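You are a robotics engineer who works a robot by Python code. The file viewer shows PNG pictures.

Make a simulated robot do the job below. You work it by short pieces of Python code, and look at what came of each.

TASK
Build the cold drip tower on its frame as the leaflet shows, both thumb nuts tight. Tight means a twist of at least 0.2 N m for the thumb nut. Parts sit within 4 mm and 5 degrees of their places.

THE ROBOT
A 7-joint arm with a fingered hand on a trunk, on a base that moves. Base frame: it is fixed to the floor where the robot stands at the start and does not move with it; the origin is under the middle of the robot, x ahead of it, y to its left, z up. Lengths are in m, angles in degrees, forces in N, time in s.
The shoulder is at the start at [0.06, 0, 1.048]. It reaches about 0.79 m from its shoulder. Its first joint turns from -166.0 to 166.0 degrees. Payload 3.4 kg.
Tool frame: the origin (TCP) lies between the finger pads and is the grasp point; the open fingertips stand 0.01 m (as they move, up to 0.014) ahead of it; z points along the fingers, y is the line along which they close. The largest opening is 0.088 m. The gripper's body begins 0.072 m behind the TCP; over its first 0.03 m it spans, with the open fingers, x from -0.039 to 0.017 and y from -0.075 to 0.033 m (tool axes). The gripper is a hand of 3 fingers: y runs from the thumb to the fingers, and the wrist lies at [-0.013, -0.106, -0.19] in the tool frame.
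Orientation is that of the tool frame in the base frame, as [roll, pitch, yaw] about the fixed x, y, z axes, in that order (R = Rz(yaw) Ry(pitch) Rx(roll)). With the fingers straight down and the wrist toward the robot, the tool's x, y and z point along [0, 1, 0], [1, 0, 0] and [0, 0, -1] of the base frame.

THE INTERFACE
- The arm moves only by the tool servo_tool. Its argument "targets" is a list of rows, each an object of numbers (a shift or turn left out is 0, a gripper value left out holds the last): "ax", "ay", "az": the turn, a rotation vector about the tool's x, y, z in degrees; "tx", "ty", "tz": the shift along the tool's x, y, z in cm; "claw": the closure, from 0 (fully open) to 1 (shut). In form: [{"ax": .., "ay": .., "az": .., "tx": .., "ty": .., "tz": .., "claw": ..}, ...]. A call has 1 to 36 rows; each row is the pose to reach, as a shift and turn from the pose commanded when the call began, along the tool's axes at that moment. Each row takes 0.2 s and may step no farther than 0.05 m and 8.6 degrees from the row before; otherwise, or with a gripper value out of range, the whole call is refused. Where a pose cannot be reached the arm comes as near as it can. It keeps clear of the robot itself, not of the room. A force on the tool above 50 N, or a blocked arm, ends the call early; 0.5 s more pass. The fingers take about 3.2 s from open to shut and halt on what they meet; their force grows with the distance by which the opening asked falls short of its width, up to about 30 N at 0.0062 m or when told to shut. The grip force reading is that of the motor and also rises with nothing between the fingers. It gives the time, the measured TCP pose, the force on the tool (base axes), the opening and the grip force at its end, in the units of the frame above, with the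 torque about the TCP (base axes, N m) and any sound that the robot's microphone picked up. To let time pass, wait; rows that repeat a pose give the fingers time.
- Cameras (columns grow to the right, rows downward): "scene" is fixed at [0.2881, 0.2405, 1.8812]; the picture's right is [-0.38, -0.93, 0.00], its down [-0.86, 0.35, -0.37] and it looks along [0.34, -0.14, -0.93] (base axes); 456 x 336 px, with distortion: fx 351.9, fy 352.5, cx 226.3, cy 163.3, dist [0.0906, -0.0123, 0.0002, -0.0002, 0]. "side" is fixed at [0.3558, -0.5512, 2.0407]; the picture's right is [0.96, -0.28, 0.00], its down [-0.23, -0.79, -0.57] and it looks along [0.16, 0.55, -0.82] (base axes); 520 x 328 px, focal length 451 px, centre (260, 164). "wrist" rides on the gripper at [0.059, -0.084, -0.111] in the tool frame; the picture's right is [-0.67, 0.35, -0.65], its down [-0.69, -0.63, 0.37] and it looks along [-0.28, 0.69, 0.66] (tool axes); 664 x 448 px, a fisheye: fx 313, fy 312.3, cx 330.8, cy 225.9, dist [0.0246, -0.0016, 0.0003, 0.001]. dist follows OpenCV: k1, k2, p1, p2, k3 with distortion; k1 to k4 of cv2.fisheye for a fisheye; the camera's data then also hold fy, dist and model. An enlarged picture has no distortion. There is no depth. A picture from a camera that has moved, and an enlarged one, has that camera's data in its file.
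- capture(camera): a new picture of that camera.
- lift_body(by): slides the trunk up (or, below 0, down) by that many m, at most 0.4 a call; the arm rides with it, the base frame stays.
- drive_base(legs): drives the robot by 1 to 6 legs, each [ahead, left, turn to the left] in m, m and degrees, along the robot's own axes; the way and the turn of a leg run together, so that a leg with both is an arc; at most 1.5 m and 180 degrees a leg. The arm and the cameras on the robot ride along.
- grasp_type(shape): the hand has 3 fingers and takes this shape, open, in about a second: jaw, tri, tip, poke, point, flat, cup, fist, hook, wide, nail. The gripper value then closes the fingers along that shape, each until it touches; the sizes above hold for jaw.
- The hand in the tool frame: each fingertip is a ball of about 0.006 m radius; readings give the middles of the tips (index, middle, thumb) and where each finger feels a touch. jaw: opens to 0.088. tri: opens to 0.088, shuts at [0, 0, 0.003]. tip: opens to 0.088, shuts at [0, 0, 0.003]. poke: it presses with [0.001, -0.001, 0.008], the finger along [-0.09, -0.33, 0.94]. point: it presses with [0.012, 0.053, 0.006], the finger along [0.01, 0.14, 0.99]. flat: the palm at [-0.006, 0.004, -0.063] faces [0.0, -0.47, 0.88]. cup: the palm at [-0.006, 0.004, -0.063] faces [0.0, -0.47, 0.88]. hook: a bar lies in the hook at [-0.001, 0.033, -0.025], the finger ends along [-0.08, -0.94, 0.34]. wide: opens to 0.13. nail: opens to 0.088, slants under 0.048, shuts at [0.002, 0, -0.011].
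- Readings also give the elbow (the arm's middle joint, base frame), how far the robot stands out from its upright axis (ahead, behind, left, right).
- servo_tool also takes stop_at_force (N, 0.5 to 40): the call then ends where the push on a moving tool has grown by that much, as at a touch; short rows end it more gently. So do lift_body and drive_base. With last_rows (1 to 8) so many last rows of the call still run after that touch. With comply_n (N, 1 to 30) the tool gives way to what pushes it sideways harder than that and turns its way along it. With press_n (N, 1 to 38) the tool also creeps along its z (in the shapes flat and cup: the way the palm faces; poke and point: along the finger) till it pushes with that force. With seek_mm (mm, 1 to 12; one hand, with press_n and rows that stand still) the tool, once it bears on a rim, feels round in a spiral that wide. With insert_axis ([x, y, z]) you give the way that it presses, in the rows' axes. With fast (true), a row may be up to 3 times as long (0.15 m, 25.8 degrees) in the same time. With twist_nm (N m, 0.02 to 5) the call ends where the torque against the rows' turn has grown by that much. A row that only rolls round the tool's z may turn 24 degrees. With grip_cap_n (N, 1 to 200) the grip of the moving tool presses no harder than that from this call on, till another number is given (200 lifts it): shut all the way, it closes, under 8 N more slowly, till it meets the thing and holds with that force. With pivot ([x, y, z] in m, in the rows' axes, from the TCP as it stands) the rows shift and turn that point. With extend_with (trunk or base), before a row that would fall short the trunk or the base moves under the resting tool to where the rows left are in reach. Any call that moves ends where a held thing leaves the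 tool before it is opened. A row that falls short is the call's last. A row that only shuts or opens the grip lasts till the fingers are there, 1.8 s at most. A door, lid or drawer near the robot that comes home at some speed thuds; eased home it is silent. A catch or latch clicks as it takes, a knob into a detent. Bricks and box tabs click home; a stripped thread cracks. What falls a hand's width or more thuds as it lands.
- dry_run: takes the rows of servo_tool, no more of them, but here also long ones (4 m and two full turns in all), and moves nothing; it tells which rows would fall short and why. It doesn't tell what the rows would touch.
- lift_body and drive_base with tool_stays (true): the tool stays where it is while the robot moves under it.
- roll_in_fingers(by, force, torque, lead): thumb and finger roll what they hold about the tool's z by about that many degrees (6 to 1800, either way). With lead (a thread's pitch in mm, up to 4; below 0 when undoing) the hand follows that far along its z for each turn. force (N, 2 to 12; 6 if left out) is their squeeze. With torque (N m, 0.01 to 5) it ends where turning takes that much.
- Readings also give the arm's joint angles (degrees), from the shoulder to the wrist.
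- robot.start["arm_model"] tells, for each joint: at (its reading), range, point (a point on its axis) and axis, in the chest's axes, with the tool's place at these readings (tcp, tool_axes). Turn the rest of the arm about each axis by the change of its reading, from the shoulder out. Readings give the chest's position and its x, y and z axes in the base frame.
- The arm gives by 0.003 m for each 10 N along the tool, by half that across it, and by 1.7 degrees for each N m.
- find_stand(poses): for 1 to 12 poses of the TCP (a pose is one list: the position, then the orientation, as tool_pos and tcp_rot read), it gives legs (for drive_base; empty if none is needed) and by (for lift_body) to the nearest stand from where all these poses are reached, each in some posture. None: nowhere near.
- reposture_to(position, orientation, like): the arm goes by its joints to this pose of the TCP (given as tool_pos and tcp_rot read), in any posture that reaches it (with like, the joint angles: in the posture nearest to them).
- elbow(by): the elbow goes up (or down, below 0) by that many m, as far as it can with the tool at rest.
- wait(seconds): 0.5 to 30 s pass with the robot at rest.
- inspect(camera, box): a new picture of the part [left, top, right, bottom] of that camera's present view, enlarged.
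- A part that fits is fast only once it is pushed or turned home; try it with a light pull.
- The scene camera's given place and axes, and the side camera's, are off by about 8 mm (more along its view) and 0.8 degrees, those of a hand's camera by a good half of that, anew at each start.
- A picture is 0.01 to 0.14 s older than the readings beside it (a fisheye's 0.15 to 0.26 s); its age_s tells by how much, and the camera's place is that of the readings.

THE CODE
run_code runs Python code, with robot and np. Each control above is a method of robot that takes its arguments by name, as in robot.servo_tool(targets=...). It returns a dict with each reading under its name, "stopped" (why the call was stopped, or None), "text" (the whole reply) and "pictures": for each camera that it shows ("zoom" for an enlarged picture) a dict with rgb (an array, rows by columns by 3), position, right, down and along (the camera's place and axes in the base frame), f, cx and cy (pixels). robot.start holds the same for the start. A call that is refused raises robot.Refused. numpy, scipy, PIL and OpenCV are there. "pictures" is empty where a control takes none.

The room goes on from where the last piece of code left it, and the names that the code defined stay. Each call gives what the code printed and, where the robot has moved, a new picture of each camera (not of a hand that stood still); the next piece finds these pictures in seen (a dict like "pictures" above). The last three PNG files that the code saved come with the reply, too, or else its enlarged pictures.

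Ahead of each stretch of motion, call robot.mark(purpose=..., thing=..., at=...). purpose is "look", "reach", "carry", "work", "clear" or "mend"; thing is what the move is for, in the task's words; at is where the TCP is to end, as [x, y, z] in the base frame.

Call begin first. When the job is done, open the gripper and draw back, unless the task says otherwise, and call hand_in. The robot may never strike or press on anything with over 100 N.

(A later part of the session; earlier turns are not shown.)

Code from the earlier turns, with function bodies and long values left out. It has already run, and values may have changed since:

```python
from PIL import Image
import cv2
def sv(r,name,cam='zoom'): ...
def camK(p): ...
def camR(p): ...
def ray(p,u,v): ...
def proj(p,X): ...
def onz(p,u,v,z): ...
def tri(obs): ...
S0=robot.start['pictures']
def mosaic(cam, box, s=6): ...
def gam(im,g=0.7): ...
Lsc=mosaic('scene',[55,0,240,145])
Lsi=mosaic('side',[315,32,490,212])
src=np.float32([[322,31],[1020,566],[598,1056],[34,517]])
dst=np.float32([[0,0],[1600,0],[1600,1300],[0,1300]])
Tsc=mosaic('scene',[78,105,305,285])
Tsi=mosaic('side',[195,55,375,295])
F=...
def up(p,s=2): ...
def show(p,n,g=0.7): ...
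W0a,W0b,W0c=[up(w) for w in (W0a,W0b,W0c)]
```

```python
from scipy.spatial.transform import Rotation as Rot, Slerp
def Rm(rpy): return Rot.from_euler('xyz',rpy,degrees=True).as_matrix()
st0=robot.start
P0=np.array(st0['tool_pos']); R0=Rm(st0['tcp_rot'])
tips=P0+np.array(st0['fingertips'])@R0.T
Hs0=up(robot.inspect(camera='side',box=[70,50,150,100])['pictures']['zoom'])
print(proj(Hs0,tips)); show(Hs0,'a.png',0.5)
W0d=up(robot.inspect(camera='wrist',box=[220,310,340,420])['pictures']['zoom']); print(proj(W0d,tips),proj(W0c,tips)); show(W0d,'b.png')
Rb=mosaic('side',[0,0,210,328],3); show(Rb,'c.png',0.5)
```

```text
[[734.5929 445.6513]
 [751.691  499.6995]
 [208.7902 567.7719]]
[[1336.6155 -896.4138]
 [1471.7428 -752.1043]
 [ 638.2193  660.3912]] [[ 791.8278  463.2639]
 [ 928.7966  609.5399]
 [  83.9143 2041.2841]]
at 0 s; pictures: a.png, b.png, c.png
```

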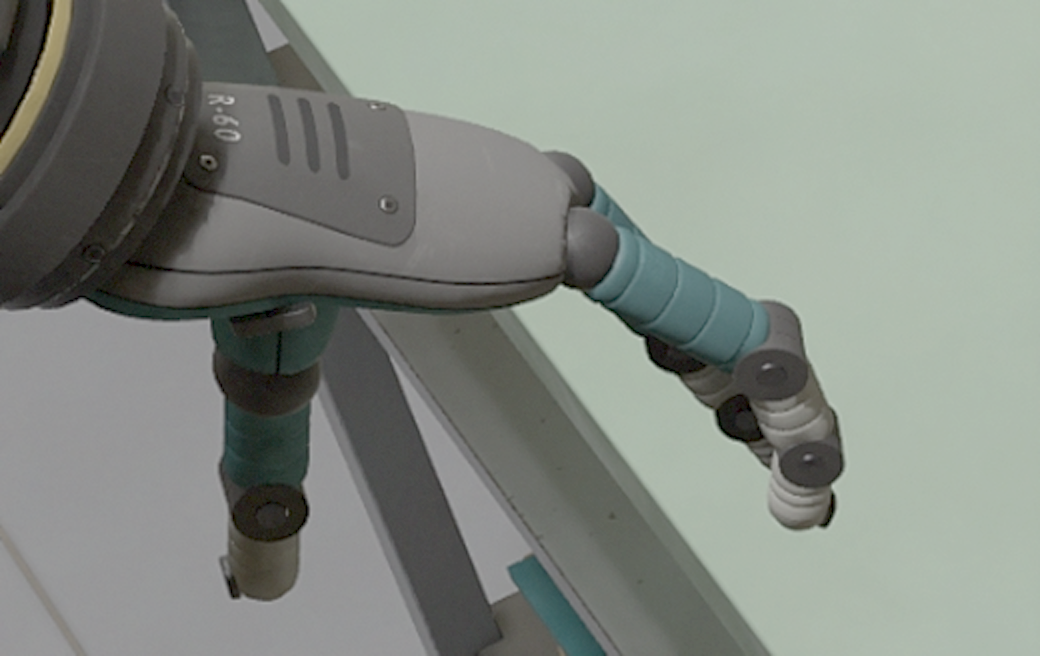

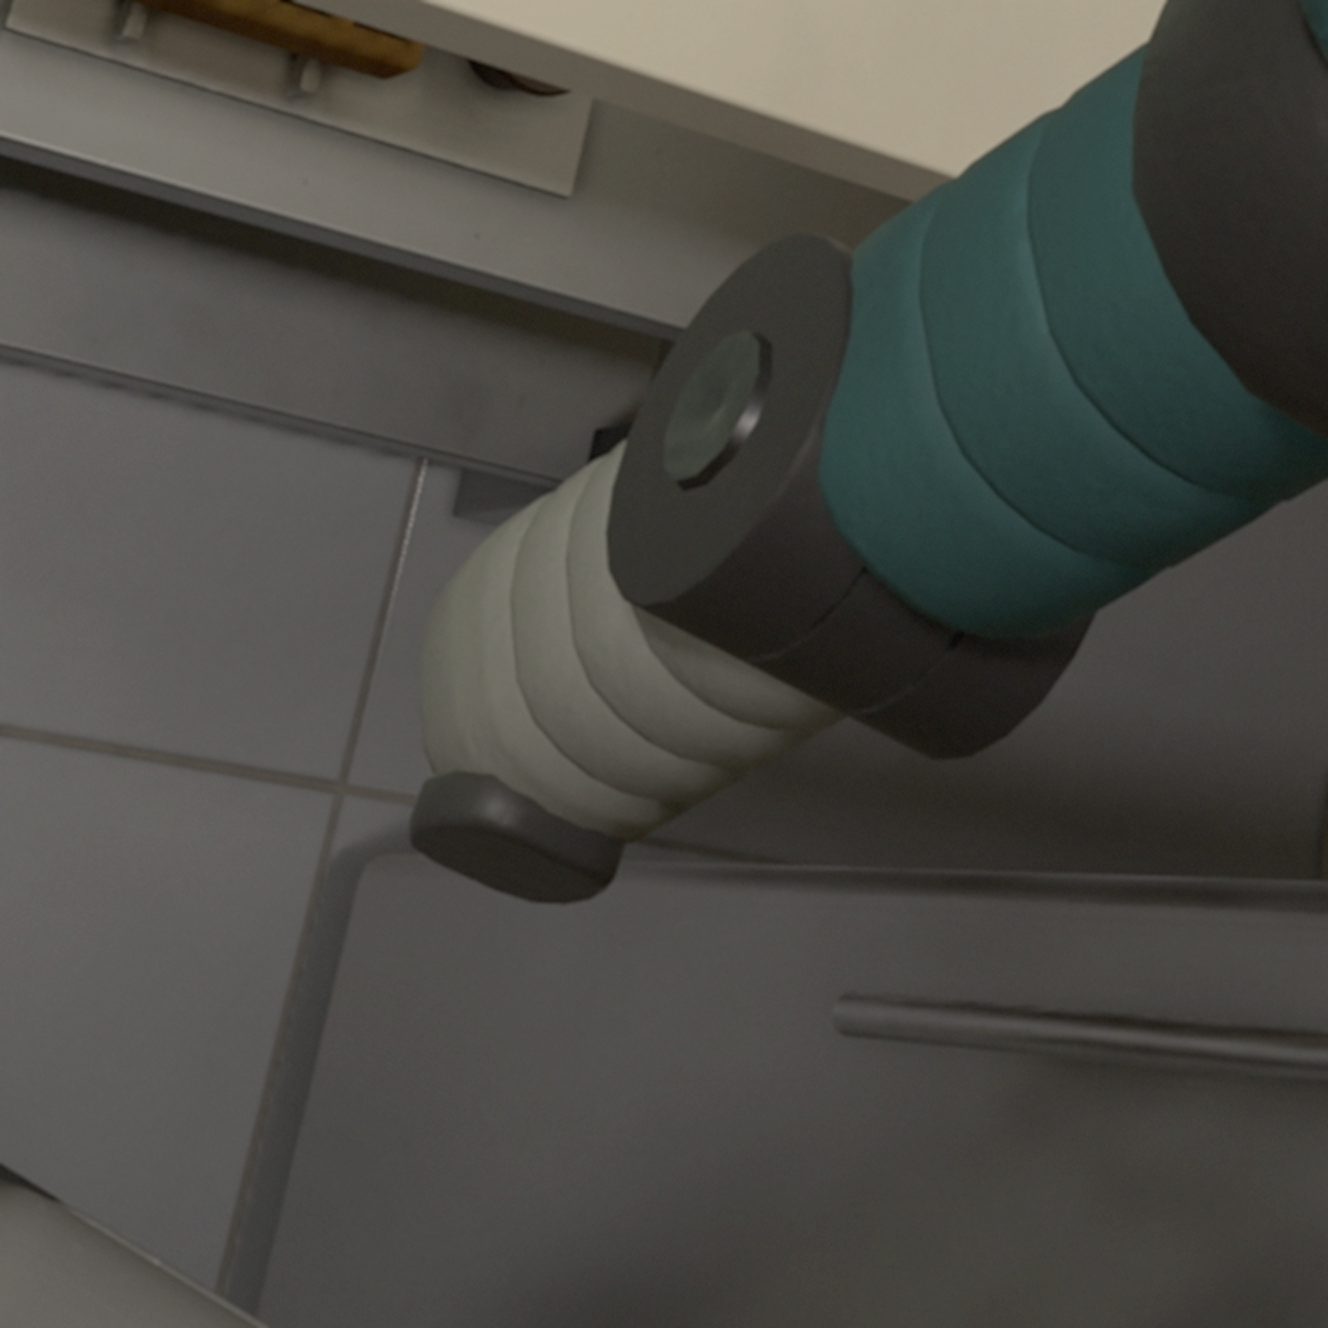

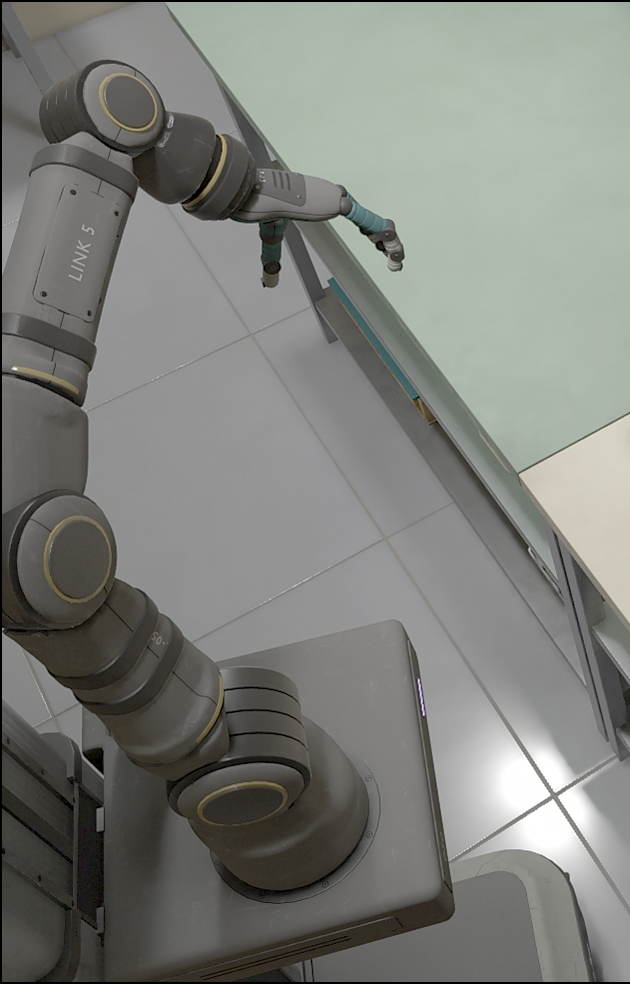

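```python
from scipy.optimize import least_squares
def meta(p): return {k:v for k,v in p.items() if k!='rgb'}
OBS=[]  # (cam, frame id, picture, point name or xyz, u, v, sigma px)
for k,(a,b) in F.items():
    s=2.5 if k in('bask','car','blue','clear','pLt','pRt','pLs','pRs','pLm','pRm') else 1.0
    OBS+= [('scene',None,meta(Tsc),k,*a,s),('side',None,meta(Tsi),k,*b,s)]
for k,a,b in [('lf0',(132,381),(301,96)),('lf1',(446,821),(49,515)),('lf2',(1036,389),(592,1031))]:
    OBS+= [('scene',None,meta(Lsc),k,*a,1.5),('side',None,meta(Lsi),k,*b,1.5)]
for k,a in {'dL':(222,720),'dR':(848,1023),'nA':(963.5,583),'nB':(1021.5,448),'lL':(1173.5,682),'kL':(1139.5,878.5),'kC':(1299,969),'lid':(1125,1198),'pLm':(574,375),'pRm':(1077,683)}.items(): OBS.append(('wrist',0,meta(W0a),k,*a,3 if k[0]=='p' else 1.5))
for k,a in {'pLt':(415,337),'pRt':(1044,879),'pLs':(324,445),'pRs':(944,951),'lf0':(1182,33),'lf1':(611,794)}.items(): OBS.append(('wrist',0,meta(W0b),k,*a,3))
for k,a in {'kR':(871,750.5),'kL':(476,526),'kC':(682.5,643.5),'dR':(98,714)}.items(): OBS.append(('wrist',0,meta(W0c),k,*a,1.5))
OBS+=[('side',0,meta(Hs0),tips[1],799,500,5),('side',0,meta(Hs0),tips[2],264,570,5)]
OBS+=[('wrist',None,meta(W0c),tips[0],727,490,15),('wrist',None,meta(W0c),tips[1],873,638,15),('wrist',None,meta(W0d),tips[2],575,690,25)]
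CAL={c:np.zeros(6) for c in('scene','side','wrist')}
def corr(p,c,d=None):
    d=CAL[c] if d is None else d
    R=camR(p); U,_,Vt=np.linalg.svd(R); R=U@Vt
    q=dict(p); R2=Rot.from_rotvec(d[3:]).as_matrix()@R
    q['position']=np.array(p['position'])+R.T@d[:3]; q['right'],q['down'],q['along']=R2; return q
PT={}
VERT=[('pLt','pLs'),('pLs','pLm'),('pRt','pRs'),('pRs','pRm')]
SAMEZ=[('pLt','pRt'),('pLs','pRs'),('pLm','pRm'),('dL','dR'),('nA','nB'),('lL','lR'),('lL','lC'),('kL','kR'),('kL','kC'),('kC','lC')]
FRP={0:P0}
def BA(verbose=True):
    global FRD
    names=sorted({o[3] for o in OBS if isinstance(o[3],str)}); fr=sorted({o[1] for o in OBS if o[1] is not None})
    for n in names:
        if n not in PT: PT[n]=tri([(corr(o[2],o[0]),o[4],o[5]) for o in OBS if isinstance(o[3],str) and o[3]==n])[0]
    cams=list(CAL)
    x0=np.concatenate([CAL[c] for c in cams]+[np.zeros(6) for f in fr]+[PT[n] for n in names])
    ci=np.array([cams.index(o[0]) for o in OBS]); fi=np.array([-1 if o[1] is None else fr.index(o[1]) for o in OBS])
    pi=np.array([names.index(o[3]) if isinstance(o[3],str) else -1 for o in OBS]); fx=np.array([np.zeros(3) if isinstance(o[3],str) else o[3] for o in OBS])
    Rs=np.array([camR(corr(o[2],o[0],np.zeros(6))) for o in OBS]); Ps=np.array([o[2]['position'] for o in OBS])
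    dm=np.array([camR(corr(o[2],o[0],np.zeros(6)))@ray(corr(o[2],o[0],np.zeros(6)),o[4],o[5]) for o in OBS]); w=np.array([o[2]['f']/o[6] for o in OBS])
    fc=np.array([np.zeros(3) if o[1] is None else FRP[o[1]] for o in OBS])
    def un(x):
        return x[:18].reshape(3,6),np.vstack([x[18:18+6*len(fr)].reshape(-1,6),np.zeros(6)]),x[18+6*len(fr):].reshape(-1,3)
    def res(x,parts=False):
        C,Fd,X=un(x); Xo=np.where(pi[:,None]>=0,X[pi],fx)
        fd=Fd[fi]; sg=np.where(ci==2,-1,1)[:,None]
        Xo=Xo+sg*(fd[:,:3]+np.cross(fd[:,3:],Xo-fc))
        c=np.einsum('nij,nj->ni',Rs,Xo-Ps)-C[ci,:3]; c=Rot.from_rotvec(C[ci,3:]).apply(c); c/=np.linalg.norm(c,axis=1)[:,None]
        e=(c-dm)*w[:,None]
        if parts: return e
        r=[e.ravel(),(C[:2]/np.array([.005,.005,.009,.008,.008,.008])).ravel(),C[2]/np.array([.003,.003,.005,.005,.005,.005]),(Fd[:-1]/np.array([.0005]*3+[.0015]*3)).ravel()]
        g=lambda n:X[names.index(n)]
        for a,b in VERT: r.append((g(a)-g(b))[:2]/0.0001)
        for a,b in SAMEZ: r.append([(g(a)-g(b))[2]/0.0001])
        return np.concatenate(r)
    s=least_squares(res,x0,x_scale=0.001,loss='soft_l1',f_scale=2.5)
    C,Fd,X=un(s.x); FRD={f:Fd[i] for i,f in enumerate(fr)}
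    for i,c in enumerate(cams): CAL[c]=C[i].copy()
    cov=np.linalg.inv(s.jac.T@s.jac); sd=np.sqrt(np.diag(cov))[18+6*len(fr):].reshape(-1,3)
    for i,n in enumerate(names):
        PT[n]=X[i].copy()
        if verbose is True or (verbose and n in verbose): print(n,X[i],np.round(sd[i]*1000,1))
    for c in cams: print(c,np.round(CAL[c][:3]*1000,1),np.round(np.degrees(CAL[c][3:]),2))
    e=np.linalg.norm(res(s.x,True),axis=1)
    print('rms',np.sqrt((e**2).mean()),[(OBS[i][0],OBS[i][1],OBS[i][3] if isinstance(OBS[i][3],str) else 'tip',round(e[i],1)) for i in np.argsort(-e)[:6]])
BA()
```

```text
bask [ 0.7543 -0.0313  0.8559] [3.8 3.1 4.4]
blue [0.7278 0.3946 0.9471] [3.6 2.6 4.2]
car [ 0.5616 -0.0359  0.8952] [2.7 2.7 3.8]
clear [0.8073 0.4238 0.9237] [4.2 2.9 4.6]
dL [0.4687 0.4259 0.8023] [2.1 1.8 3.6]
dR [0.5332 0.2452 0.8023] [2.4 1.7 3.6]
disc [ 0.6338 -0.129   0.8048] [3.1 3.2 3.8]
kC [0.6867 0.122  0.8053] [3.2 2.3 3.7]
kL [0.6615 0.1926 0.8053] [3.  2.1 3.7]
kR [0.7119 0.0512 0.8053] [3.3 2.6 3.7]
lC [0.7714 0.1519 0.8053] [3.7 2.5 3.7]
lL [0.7461 0.2226 0.8053] [3.5 2.3 3.7]
lR [0.7967 0.0812 0.8053] [3.8 2.7 3.7]
lf0 [0.9427 0.3735 1.1396] [4.4 2.7 2.7]
lf1 [0.8195 0.3296 0.9126] [3.9 2.4 3.5]
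lf2 [ 0.9534 -0.0489  0.9127] [4.7 3.5 3.7]
lid [0.553  0.1397 0.808 ] [2.5 1.9 3.5]
nA [0.7065 0.3041 0.8013] [3.3 2.1 4. ]
nB [0.7795 0.3201 0.8013] [3.8 2.3 4. ]
pLm [0.5183 0.4215 0.9355] [2.  1.5 2.7]
pLs [0.5183 0.4215 1.1048] [2.  1.5 1.7]
pLt [0.5183 0.4215 1.1307] [2.  1.5 1.6]
pRm [0.5687 0.2803 0.9355] [2.2 1.5 2.7]
pRs [0.5687 0.2803 1.1048] [2.2 1.5 1.7]
pRt [0.5686 0.2803 1.1307] [2.2 1.5 1.6]
ring [0.5428 0.3508 0.8057] [2.5 1.8 3.9]
scene [ 1.5 -1.  -8.4] [ 0.53 -0.57  0.47]
side [-1.9  1.7 -0.5] [-0.11  0.32  0.08]
wrist [ 2.8 -1.5 -0.9] [-0.   -0.22 -0.03]
rms 0.33552926052987986 [('scene', None, 'lid', np.float64(0.8)), ('side', 0, 'tip', np.float64(0.7)), ('wrist', None, 'tip', np.float64(0.7)), ('wrist', 0, 'kR', np.float64(0.6)), ('scene', None, 'lf2', np.float64(0.6)), ('wrist', 0, 'pRm', np.float64(0.6))]
at 0 s; pictures: none, as the robot has not moved
```

```python
sc=corr(Tsc,'scene'); si=corr(Tsi,'side')
def crop(p,X,half,s=3):
    u,v=proj(p,X)[0]; x0=int(u-half); y0=int(v-half)
    M=np.array([[s,0,-x0*s],[0,s,-y0*s]],float)
    q=dict(p); q['rgb']=cv2.warpAffine(p['rgb'],M,(2*half*s,2*half*s),flags=cv2.INTER_CUBIC); q['f']=p['f']*s; q['cx']=(p['cx']-x0)*s; q['cy']=(p['cy']-y0)*s
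    if 'fy' in p: q['fy']=p['fy']*s
    return q
def circ(C,r,n=48,R=np.eye(3)):
    t=np.linspace(0,2*np.pi,n,endpoint=False); return np.array(C)+np.stack([r*np.cos(t),r*np.sin(t),0*t],1)@R.T
def draw(p,sets,g=0.7):
    im=gam(p['rgb'],g).copy(); cols=[(255,0,0),(0,255,0),(0,80,255),(255,0,255),(0,255,255),(255,255,0)]
    for i,X in enumerate(sets):
        for u,v in proj(p,X):
            if abs(u)<1e4 and abs(v)<1e4: cv2.circle(im,(int(round(u*16)),int(round(v*16))),20,cols[i%6],-1,cv2.LINE_AA,4)
    return im
def at(n,z): return np.array([PT[n][0],PT[n][1],z])
def dimview(n,cs,half=110,s=3):
    zc=np.mean([c[0] for c in cs])
    return np.hstack([draw(crop(p,at(n,zc),half,s),[circ(at(n,z),r) for z,r in cs]) for p in(sc,si)])
print('stand foot',tri([(sc,390,482),(si,549,539),(corr(W0a,'wrist'),838,514)]))
print('stand top',tri([(sc,367,447),(si,552,477),(corr(W0a,'wrist'),932,428)]))
Image.fromarray(np.vstack([dimview('car',[(0.895,0.0195),(0.878,0.0205),(0.868,0.0205),(0.825,0.035),(0.782,0.035)],120),dimview('bask',[(0.856,0.022),(0.842,0.026),(0.782,0.021)],120)])).save('a.png')
Image.fromarray(np.vstack([dimview('blue',[(0.947,0.026),(0.83,0.026)],120),dimview('clear',[(0.924,0.026),(0.83,0.026)],120)])).save('b.png')
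Image.fromarray(np.vstack([dimview('lid',[(0.808,0.008),(0.792,0.026),(0.792,0.008)],64,4),dimview('disc',[(0.805,0.0065),(0.786,0.019)],64,4),dimview('nA',[(0.8013,0.0115),(0.782,0.0115),(0.8013,0.003)],32,8)])).save('c.png')
for n,pts in {'light':[(523,313),(783,108),(844,172),(584,376)],'dark':[(626,425),(887,214),(950,279),(690,494)]}.items():
    X=np.array([onz(sc,*a,0.8053) for a in pts]); print(n,X,np.linalg.norm(X-np.roll(X,1,0),axis=1))
s0=corr(S0['scene'],'scene')
print('table',[onz(s0,*a,0.782) for a in[(163,314),(325,167),(42,156)]])
```

```text
stand foot (array([0.7052, 0.3501, 0.7822]), [0.0005729077835534685, 0.000540509498688218, 4.600092729036635e-05])
stand top (array([0.7048, 0.3497, 0.8415]), [0.00013742917335969677, 0.00032083809726011543, 0.00034125259066188166])
light [[0.7621 0.2507 0.8053]
 [0.8274 0.0718 0.8053]
 [0.7766 0.0542 0.8053]
 [0.7145 0.2317 0.8053]] [0.0513 0.1905 0.0538 0.188 ]
dark [[0.6793 0.2199 0.8053]
 [0.7432 0.0414 0.8053]
 [0.6933 0.0237 0.8053]
 [0.6297 0.2012 0.8053]] [0.053  0.1896 0.0529 0.1885]
table [array([0.317 , 0.4068, 0.782 ]), array([ 0.5396, -0.2346,  0.782 ]), array([0.9248, 0.6218, 0.782 ])]
at 0 s; pictures: a.png, b.png, c.png
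```

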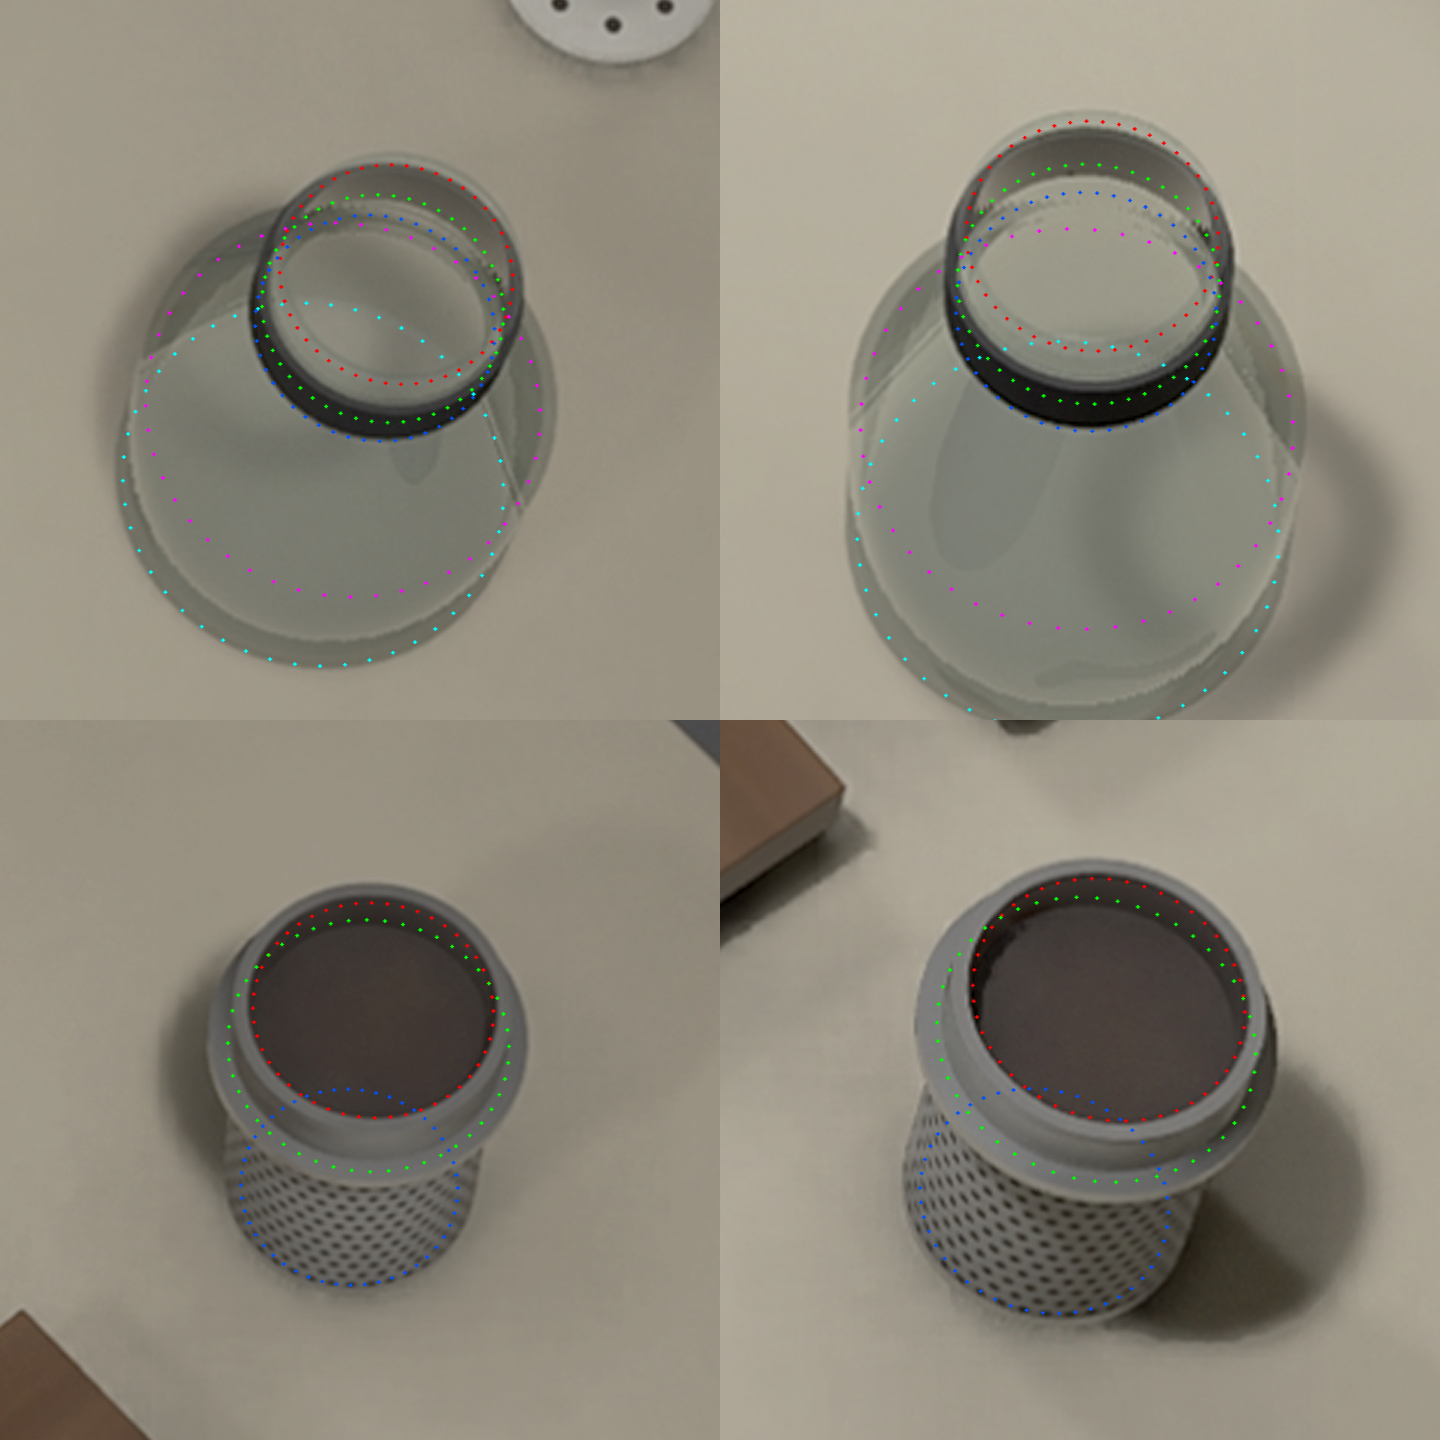

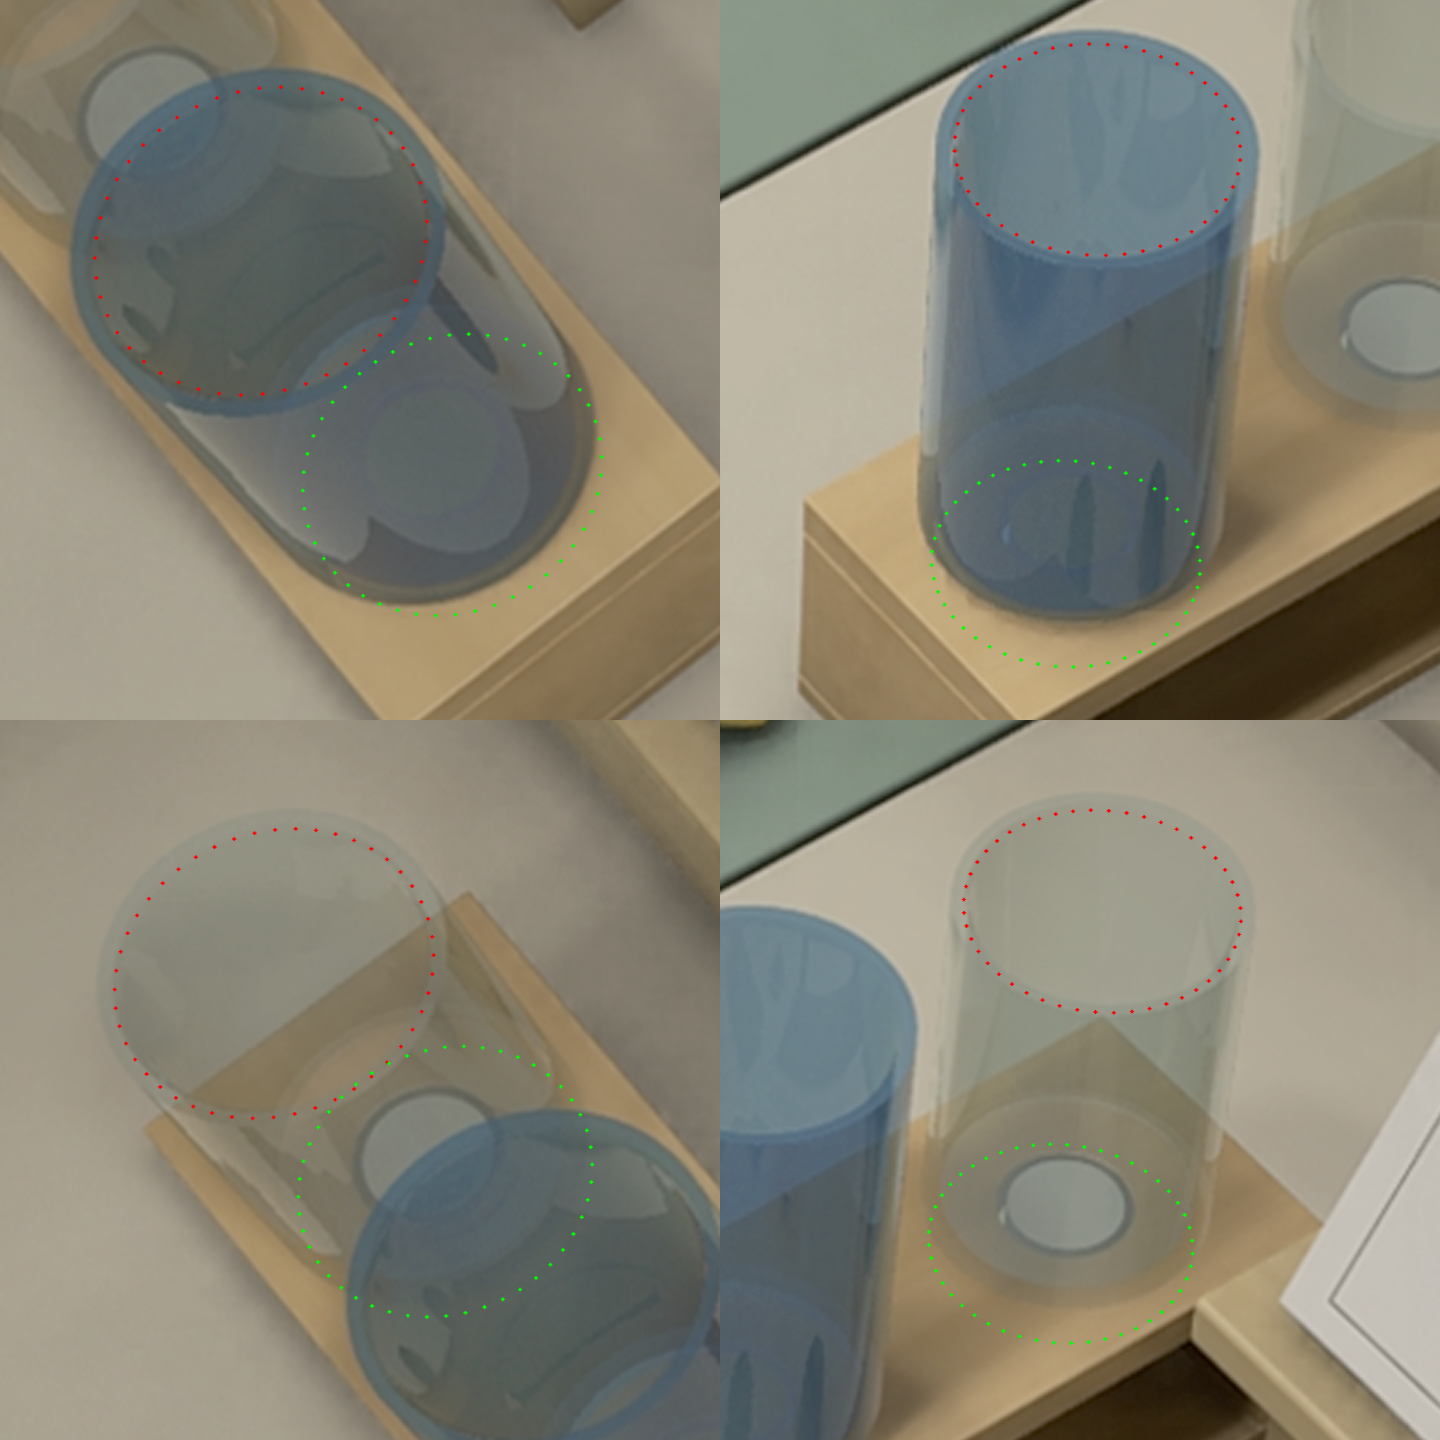

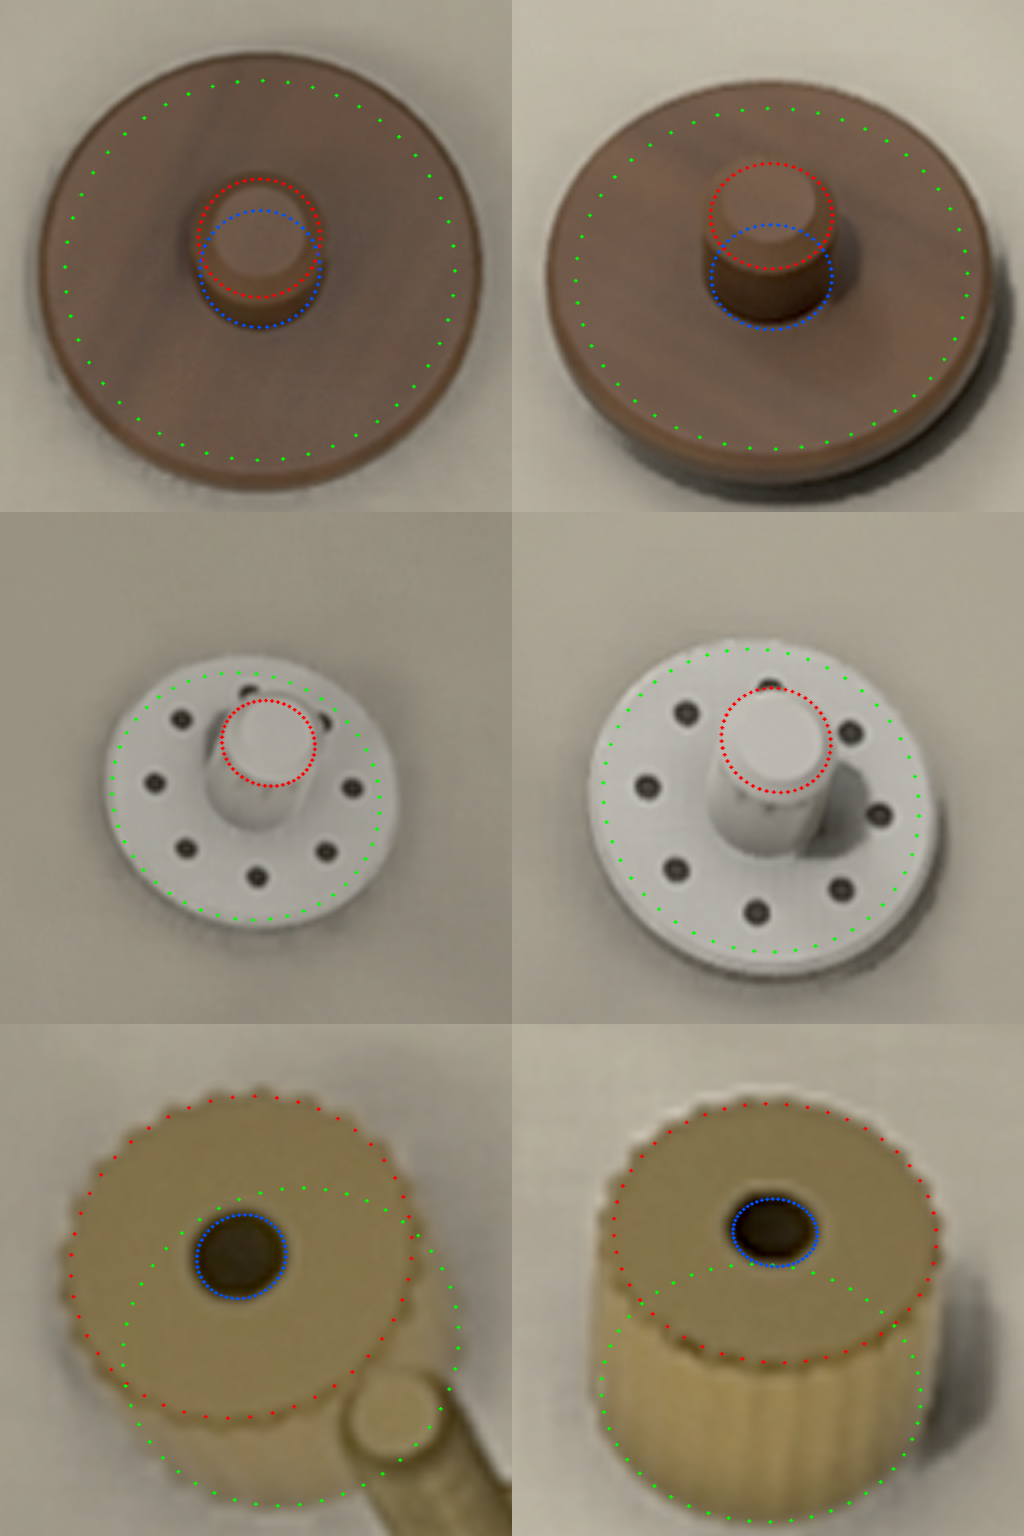

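```python
ub=PT['pLt']-PT['pRt']; ub[2]=0; ub/=np.linalg.norm(ub); un_=np.array([ub[1],-ub[0],0]); TH=np.degrees(np.arctan2(un_[1],un_[0])); print(TH)
UP=np.array([0,0,1.])
def ab(X): X=np.array(X); return np.stack([X@un_,X@ub,X[...,2]],-1)
def W(a,b,z): return a*un_+b*ub+z*UP
def Rg(yaw,tilt=0,pitch=0):
    # yaw: heading of tool y relative to table normal; tilt: about tool y ; pitch: about tool x
    t=np.radians(TH+yaw); y=np.array([np.cos(t),np.sin(t),0]); z=-UP; x=np.cross(y,z)
    return np.stack([x,y,z],1)@Rot.from_euler('y',tilt,degrees=True).as_matrix()@Rot.from_euler('x',pitch,degrees=True).as_matrix()
def rpy(R): return Rot.from_matrix(R).as_euler('xyz',degrees=True)
def pose(P,R): return [float(v) for v in list(P)+list(rpy(R))]
for n in PT: print(n,ab(PT[n]))
TC=(PT['pLt']+PT['pRt'])/2
def tc(z): c=(PT['pLt']+PT['pRt'])/2; return np.array([c[0],c[1],z])
ps={'car':pose(at('car',.88),Rg(0)),'ring':pose(tc(.9),Rg(0)),'light':pose(at('lC',.8),Rg(0)),'top':pose(tc(1.25),Rg(0)),'clear':pose(at('clear',.91),Rg(0)),'nB':pose(at('nB',.795),Rg(0)),'nA':pose(at('nA',.795),Rg(0)),'bask':pose(at('bask',.85),Rg(0)),'disc':pose(at('disc',.8),Rg(0)),'blue':pose(at('blue',.93),Rg(0))}
for k,v in ps.items(): print(k,robot.find_stand(poses=[v])['text'])
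print(robot.find_stand(poses=list(ps.values())))
print(robot.dry_run(targets=[{'ty':20,'tz':10}]))
U1=mosaic('side',[130,140,330,328],4); show(U1,'a.png',0.5)
U2=mosaic('scene',[130,160,380,336],4); show(U2,'b.png',0.5)
U3=up(robot.inspect(camera='wrist',box=[90,240,400,448])['pictures']['zoom']); show(U3,'c.png',0.5)
```

```text
19.63253445520775
bask [ 0.6999 -0.2829  0.8559]
blue [0.8181 0.1271 0.9471]
car [ 0.5169 -0.2226  0.8952]
clear [0.9028 0.1279 0.9237]
dL [0.5846 0.2437 0.8023]
dR [0.5846 0.0518 0.8023]
disc [ 0.5536 -0.3344  0.8048]
kC [ 0.6878 -0.1159  0.8053]
kL [ 0.6877 -0.0408  0.8053]
kR [ 0.6877 -0.191   0.8053]
lC [ 0.7776 -0.1161  0.8053]
lL [ 0.7775 -0.0411  0.8053]
lR [ 0.7777 -0.1912  0.8053]
lf0 [1.0133 0.035  1.1396]
lf1 [0.8826 0.0351 0.9126]
lf2 [ 0.8815 -0.3664  0.9127]
lid [ 0.5678 -0.0542  0.808 ]
nA [0.7676 0.0491 0.8013]
nB [0.8417 0.0396 0.8013]
pLm [0.6298 0.2229 0.9355]
pLs [0.6298 0.2229 1.1048]
pLt [0.6298 0.2229 1.1307]
pRm [0.6298 0.0729 0.9355]
pRs [0.6298 0.0729 1.1048]
pRt [0.6298 0.0729 1.1307]
ring [0.6291 0.148  0.8057]
car legs: []
by: 0.0
ring legs: [[0.075, 0.0, 0.0]]
by: 0.0
light legs: [[0.15, 0.075, 0.0], [0.0, 0.0, 15.0]]
by: 0.0
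top legs: [[0.15, 0.075, 0.0], [0.0, 0.0, 15.0]]
by: 0.0
clear legs: None
by: None
nB legs: [[0.15, 0.075, 0.0], [0.0, 0.0, 15.0]]
by: 0.0
nA legs: [[0.15, 0.075, 0.0], [0.0, 0.0, 15.0]]
by: 0.0
bask legs: [[0.15, 0.0, 0.0], [0.0, 0.0, 15.0]]
by: 0.0
disc legs: [[0.075, 0.0, 0.0]]
by: 0.0
blue legs: [[0.15, 0.075, 0.0], [0.0, 0.0, 15.0]]
by: 0.0
{'stopped': None, 'text': 'legs: None\nby: None', 'legs': None, 'by': None, 'pictures': {}}
{'stopped': None, 'text': 'every row is in reach\nfingertips at the last pose, as now bent (base frame): [[0.464, 0.318, 1.131], [0.465, 0.304, 1.13], [0.365, 0.313, 1.132]]', 'every row is in reach': '', 'fingertips at the last pose, as now bent (base frame)': [[0.464, 0.318, 1.131], [0.465, 0.304, 1.13], [0.365, 0.313, 1.132]], 'pictures': {}}
at 0 s; pictures: scene, wrist, side, a.png, b.png, c.png
```

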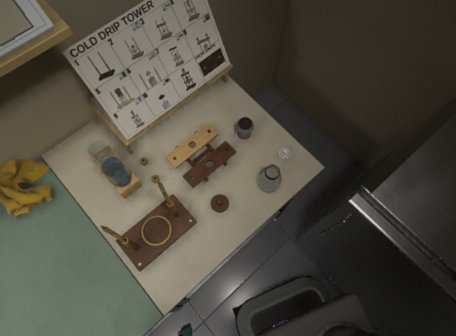

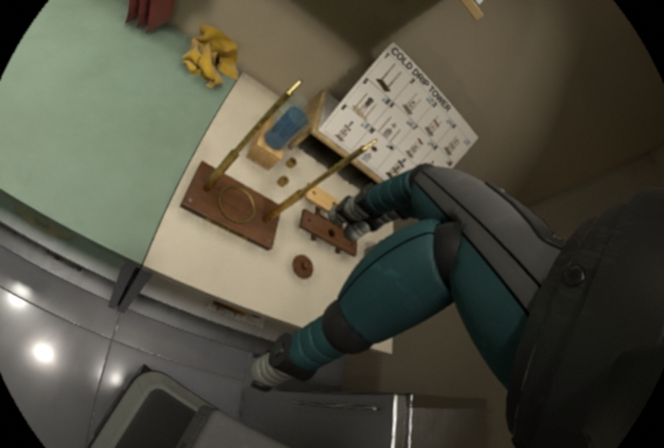

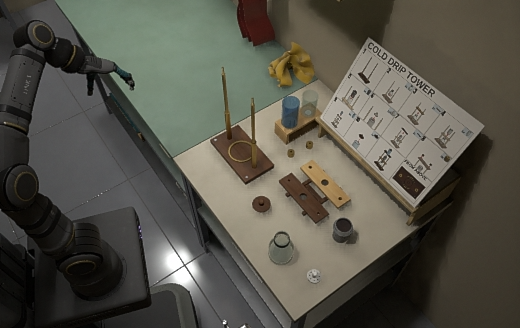

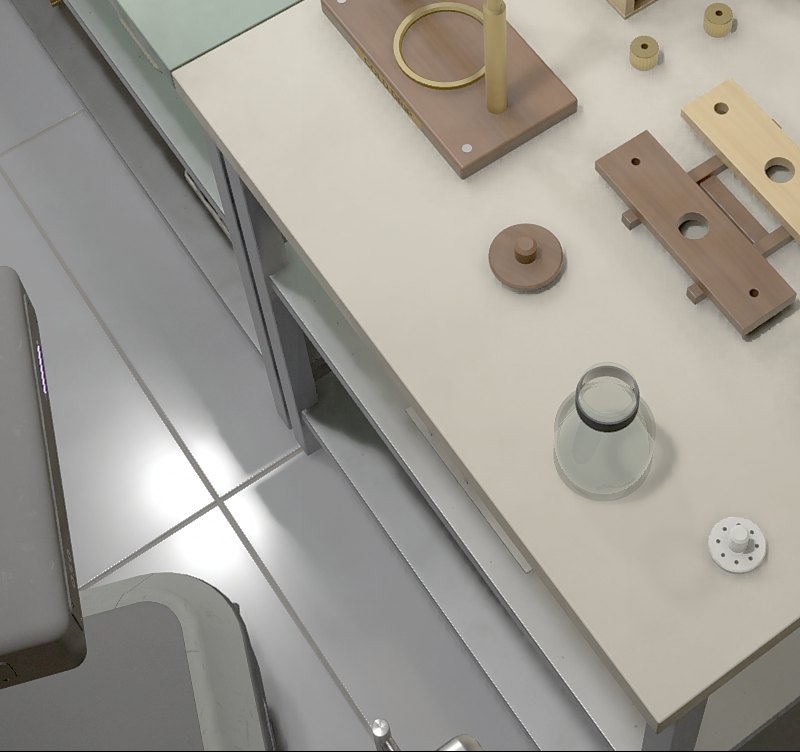

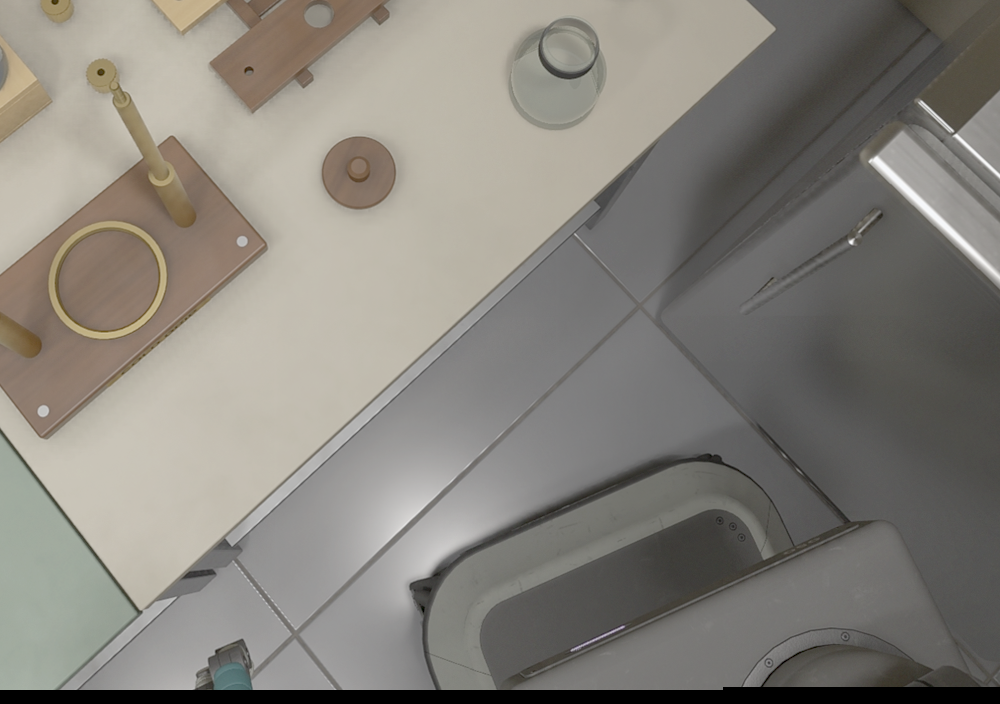

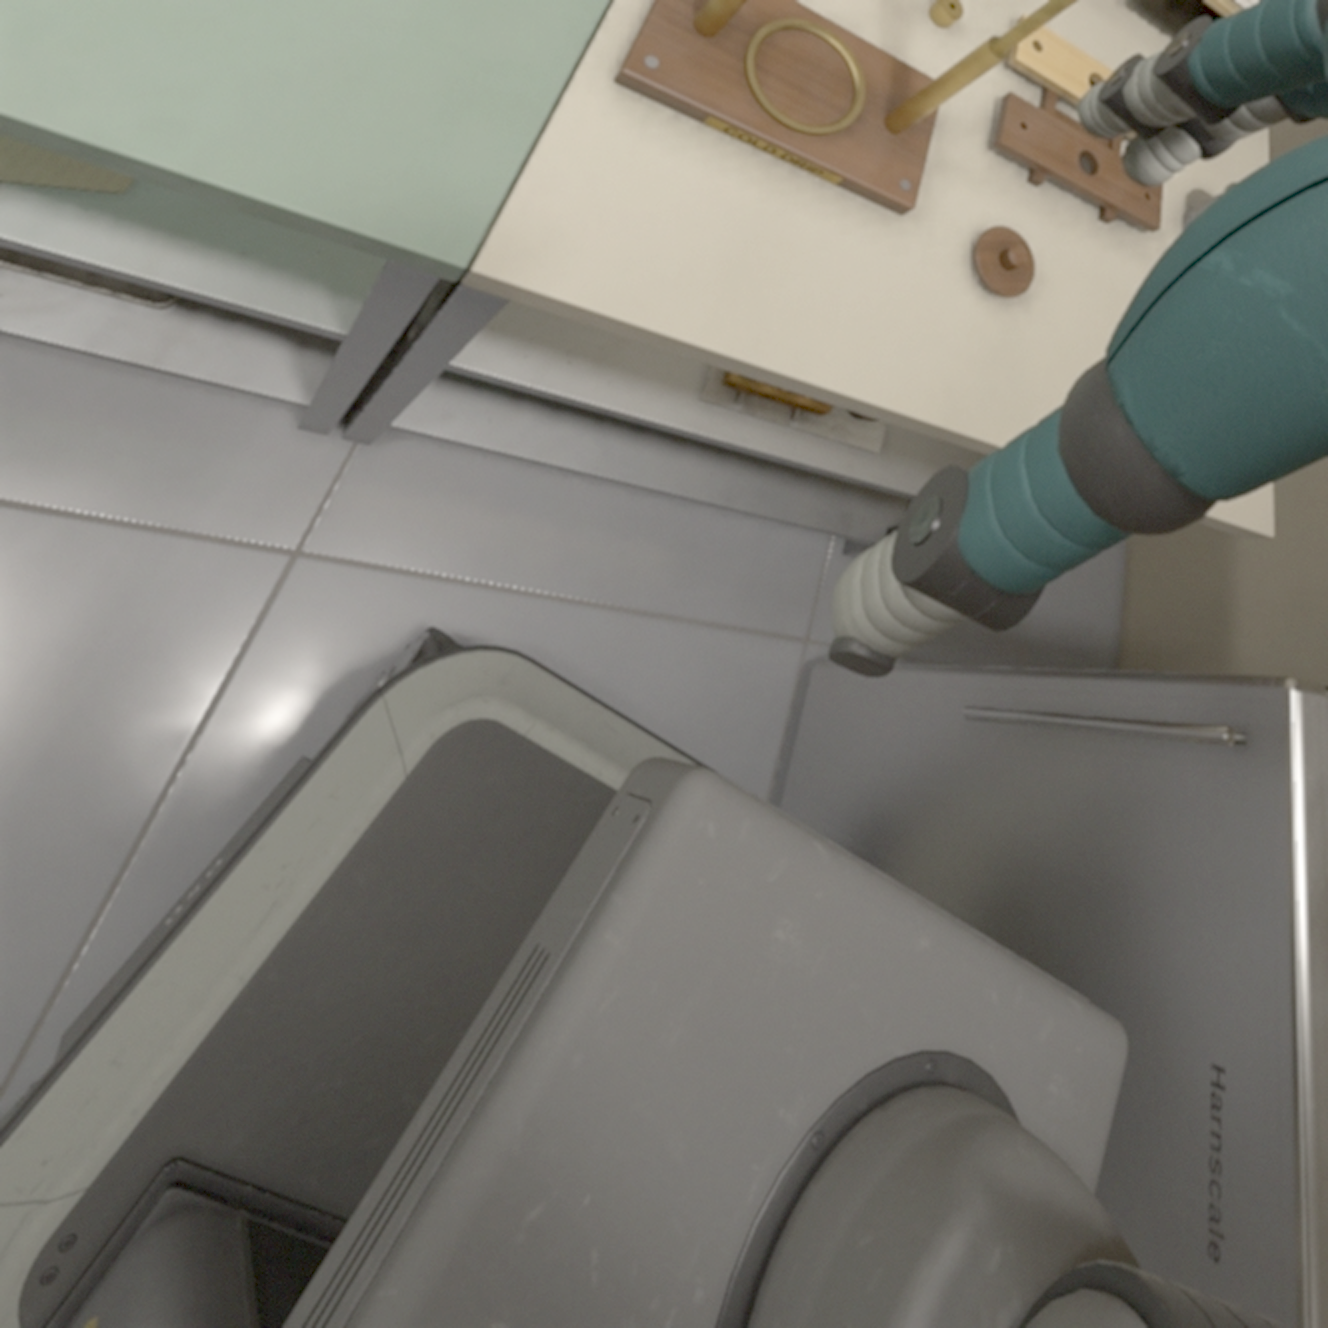

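```python
u1,u2,u3=corr(U1,'side'),corr(U2,'scene'),corr(U3,'wrist')
def T(name,obs): X,e=tri(obs); print(name,ab(X),X,np.round(e,4))
T('tile',[(u1,219,501),(u2,296,634),(u3,297,551)])
T('leg foot',[(u1,307,454),(u3,371,444)])
T('low shelf',[(u1,303,412),(u3,392,424),(u2,234,543)])
T('mid shelf',[(u1,272,277),(u3,447,366)])
T('table corner',[(u1,173,73),(u2,142,609),(u3,467,272)])
T('table corner R',[(u1,659,722),(u2,774,28),(u3,1273,535)])
T('fridge corner',[(u2,869,161),(u3,1291,682)])
T('handle top',[(u2,853,239),(u3,1230,736),(u1,381,727)])
T('platform R',[(u2,888,524),(u3,1124,1030),(u1,66,636)])
T('platform L',[(u3,700,772),(u1,12,268)])
T('base L',[(u2,417,587),(u3,434,633),(u1,236,605)])
AM=robot.start['arm_model']
AX=np.array(AM['axis']); AX/=np.linalg.norm(AX,axis=1)[:,None]; AP=np.array(AM['point']); Q0=np.array(AM['at']); QR=np.array(AM['range'])
def fk(q,chest=np.zeros(3),Rc=np.eye(3)):
    R=np.eye(3); t=np.zeros(3); pts=[]; axs=[]
    for i in range(7):
        pts.append(R@AP[i]+t); axs.append(R@AX[i])
        Ri=Rot.from_rotvec(AX[i]*np.radians(q[i]-Q0[i])).as_matrix()
        t=t+R@(AP[i]-Ri@AP[i]); R=R@Ri
    P=R@np.array(AM['tcp'])+t; Rt=R@np.array(AM['tool_axes']).T
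    return chest+Rc@P,Rc@Rt,chest+np.array(pts)@Rc.T,np.array(axs)@Rc.T
for x in fk(np.zeros(7)): print(x)
for q4 in (2,5,10,15,20,25,30,40,50): 
    p=fk([0,0,0,q4,0,0,0])[2]; print(q4,np.linalg.norm(p[5]-p[1]))
print(R0.T@(fk(Q0,np.array(st0['chest position']))[2][5]-P0))
```

```text
tile [0.3398 0.2562 0.0054] [0.2339 0.3555 0.0054] [0.0002 0.0016 0.0016]
leg foot [0.456  0.2439 0.0104] [0.3475 0.383  0.0104] [0.0002 0.0002]
low shelf [0.4617 0.2396 0.1269] [0.3543 0.3808 0.1269] [0.0006 0.0015 0.0019]
mid shelf [0.4615 0.2423 0.4381] [0.3533 0.3833 0.4381] [0.0023 0.0023]
table corner [0.4305 0.2777 0.7777] [0.3121 0.4062 0.7777] [0.0015 0.0014 0.0016]
table corner R [ 0.4313 -0.4005  0.7803] [ 0.5408 -0.2323  0.7803] [0.0008 0.0004 0.0007]
fridge corner [ 0.3069 -0.3452  0.8408] [ 0.4051 -0.222   0.8408] [0.0032 0.0032]
handle top [ 0.27   -0.3013  0.8167] [ 0.3555 -0.1931  0.8167] [0.0006 0.0004 0.0004]
platform R [ 0.1295 -0.1486  0.8779] [ 0.172  -0.0965  0.8779] [0.0023 0.0019 0.001 ]
platform L [0.2247 0.1165 0.8831] [0.1725 0.1852 0.8831] [0. 0.]
base L [0.2843 0.1102 0.0716] [0.2307 0.1993 0.0716] [0.0024 0.0012 0.0026]
[0.0914 0.0109 0.7866]
[[ 0.     -0.7981  0.6025]
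 [ 1.     -0.0005 -0.0008]
 [ 0.0009  0.6025  0.7981]]
[[ 0.0608 -0.0009 -0.1532]
 [ 0.0609 -0.001   0.0003]
 [ 0.061  -0.0011  0.0784]
 [ 0.0955 -0.0013  0.2606]
 [ 0.0613 -0.0014  0.36  ]
 [ 0.0615 -0.0016  0.5713]
 [ 0.0616 -0.0017  0.6414]]
[[-0.0009  0.001  -1.    ]
 [ 0.0001  1.      0.001 ]
 [ 0.0009 -0.001   1.    ]
 [ 0.0001  1.      0.001 ]
 [ 0.0009 -0.001   1.    ]
 [ 0.      1.      0.001 ]
 [ 0.0008 -0.001   1.    ]]
2 0.5721157311038401
5 0.5734583597202044
10 0.5748290080354742
15 0.5751136941130847
20 0.5743118637650573
25 0.572425077947606
30 0.5694570105131604
40 0.5603022561919428
50 0.5469189775684201
[-0.017  -0.1046 -0.1911]
at 0 s; pictures: none, as the robot has not moved
```

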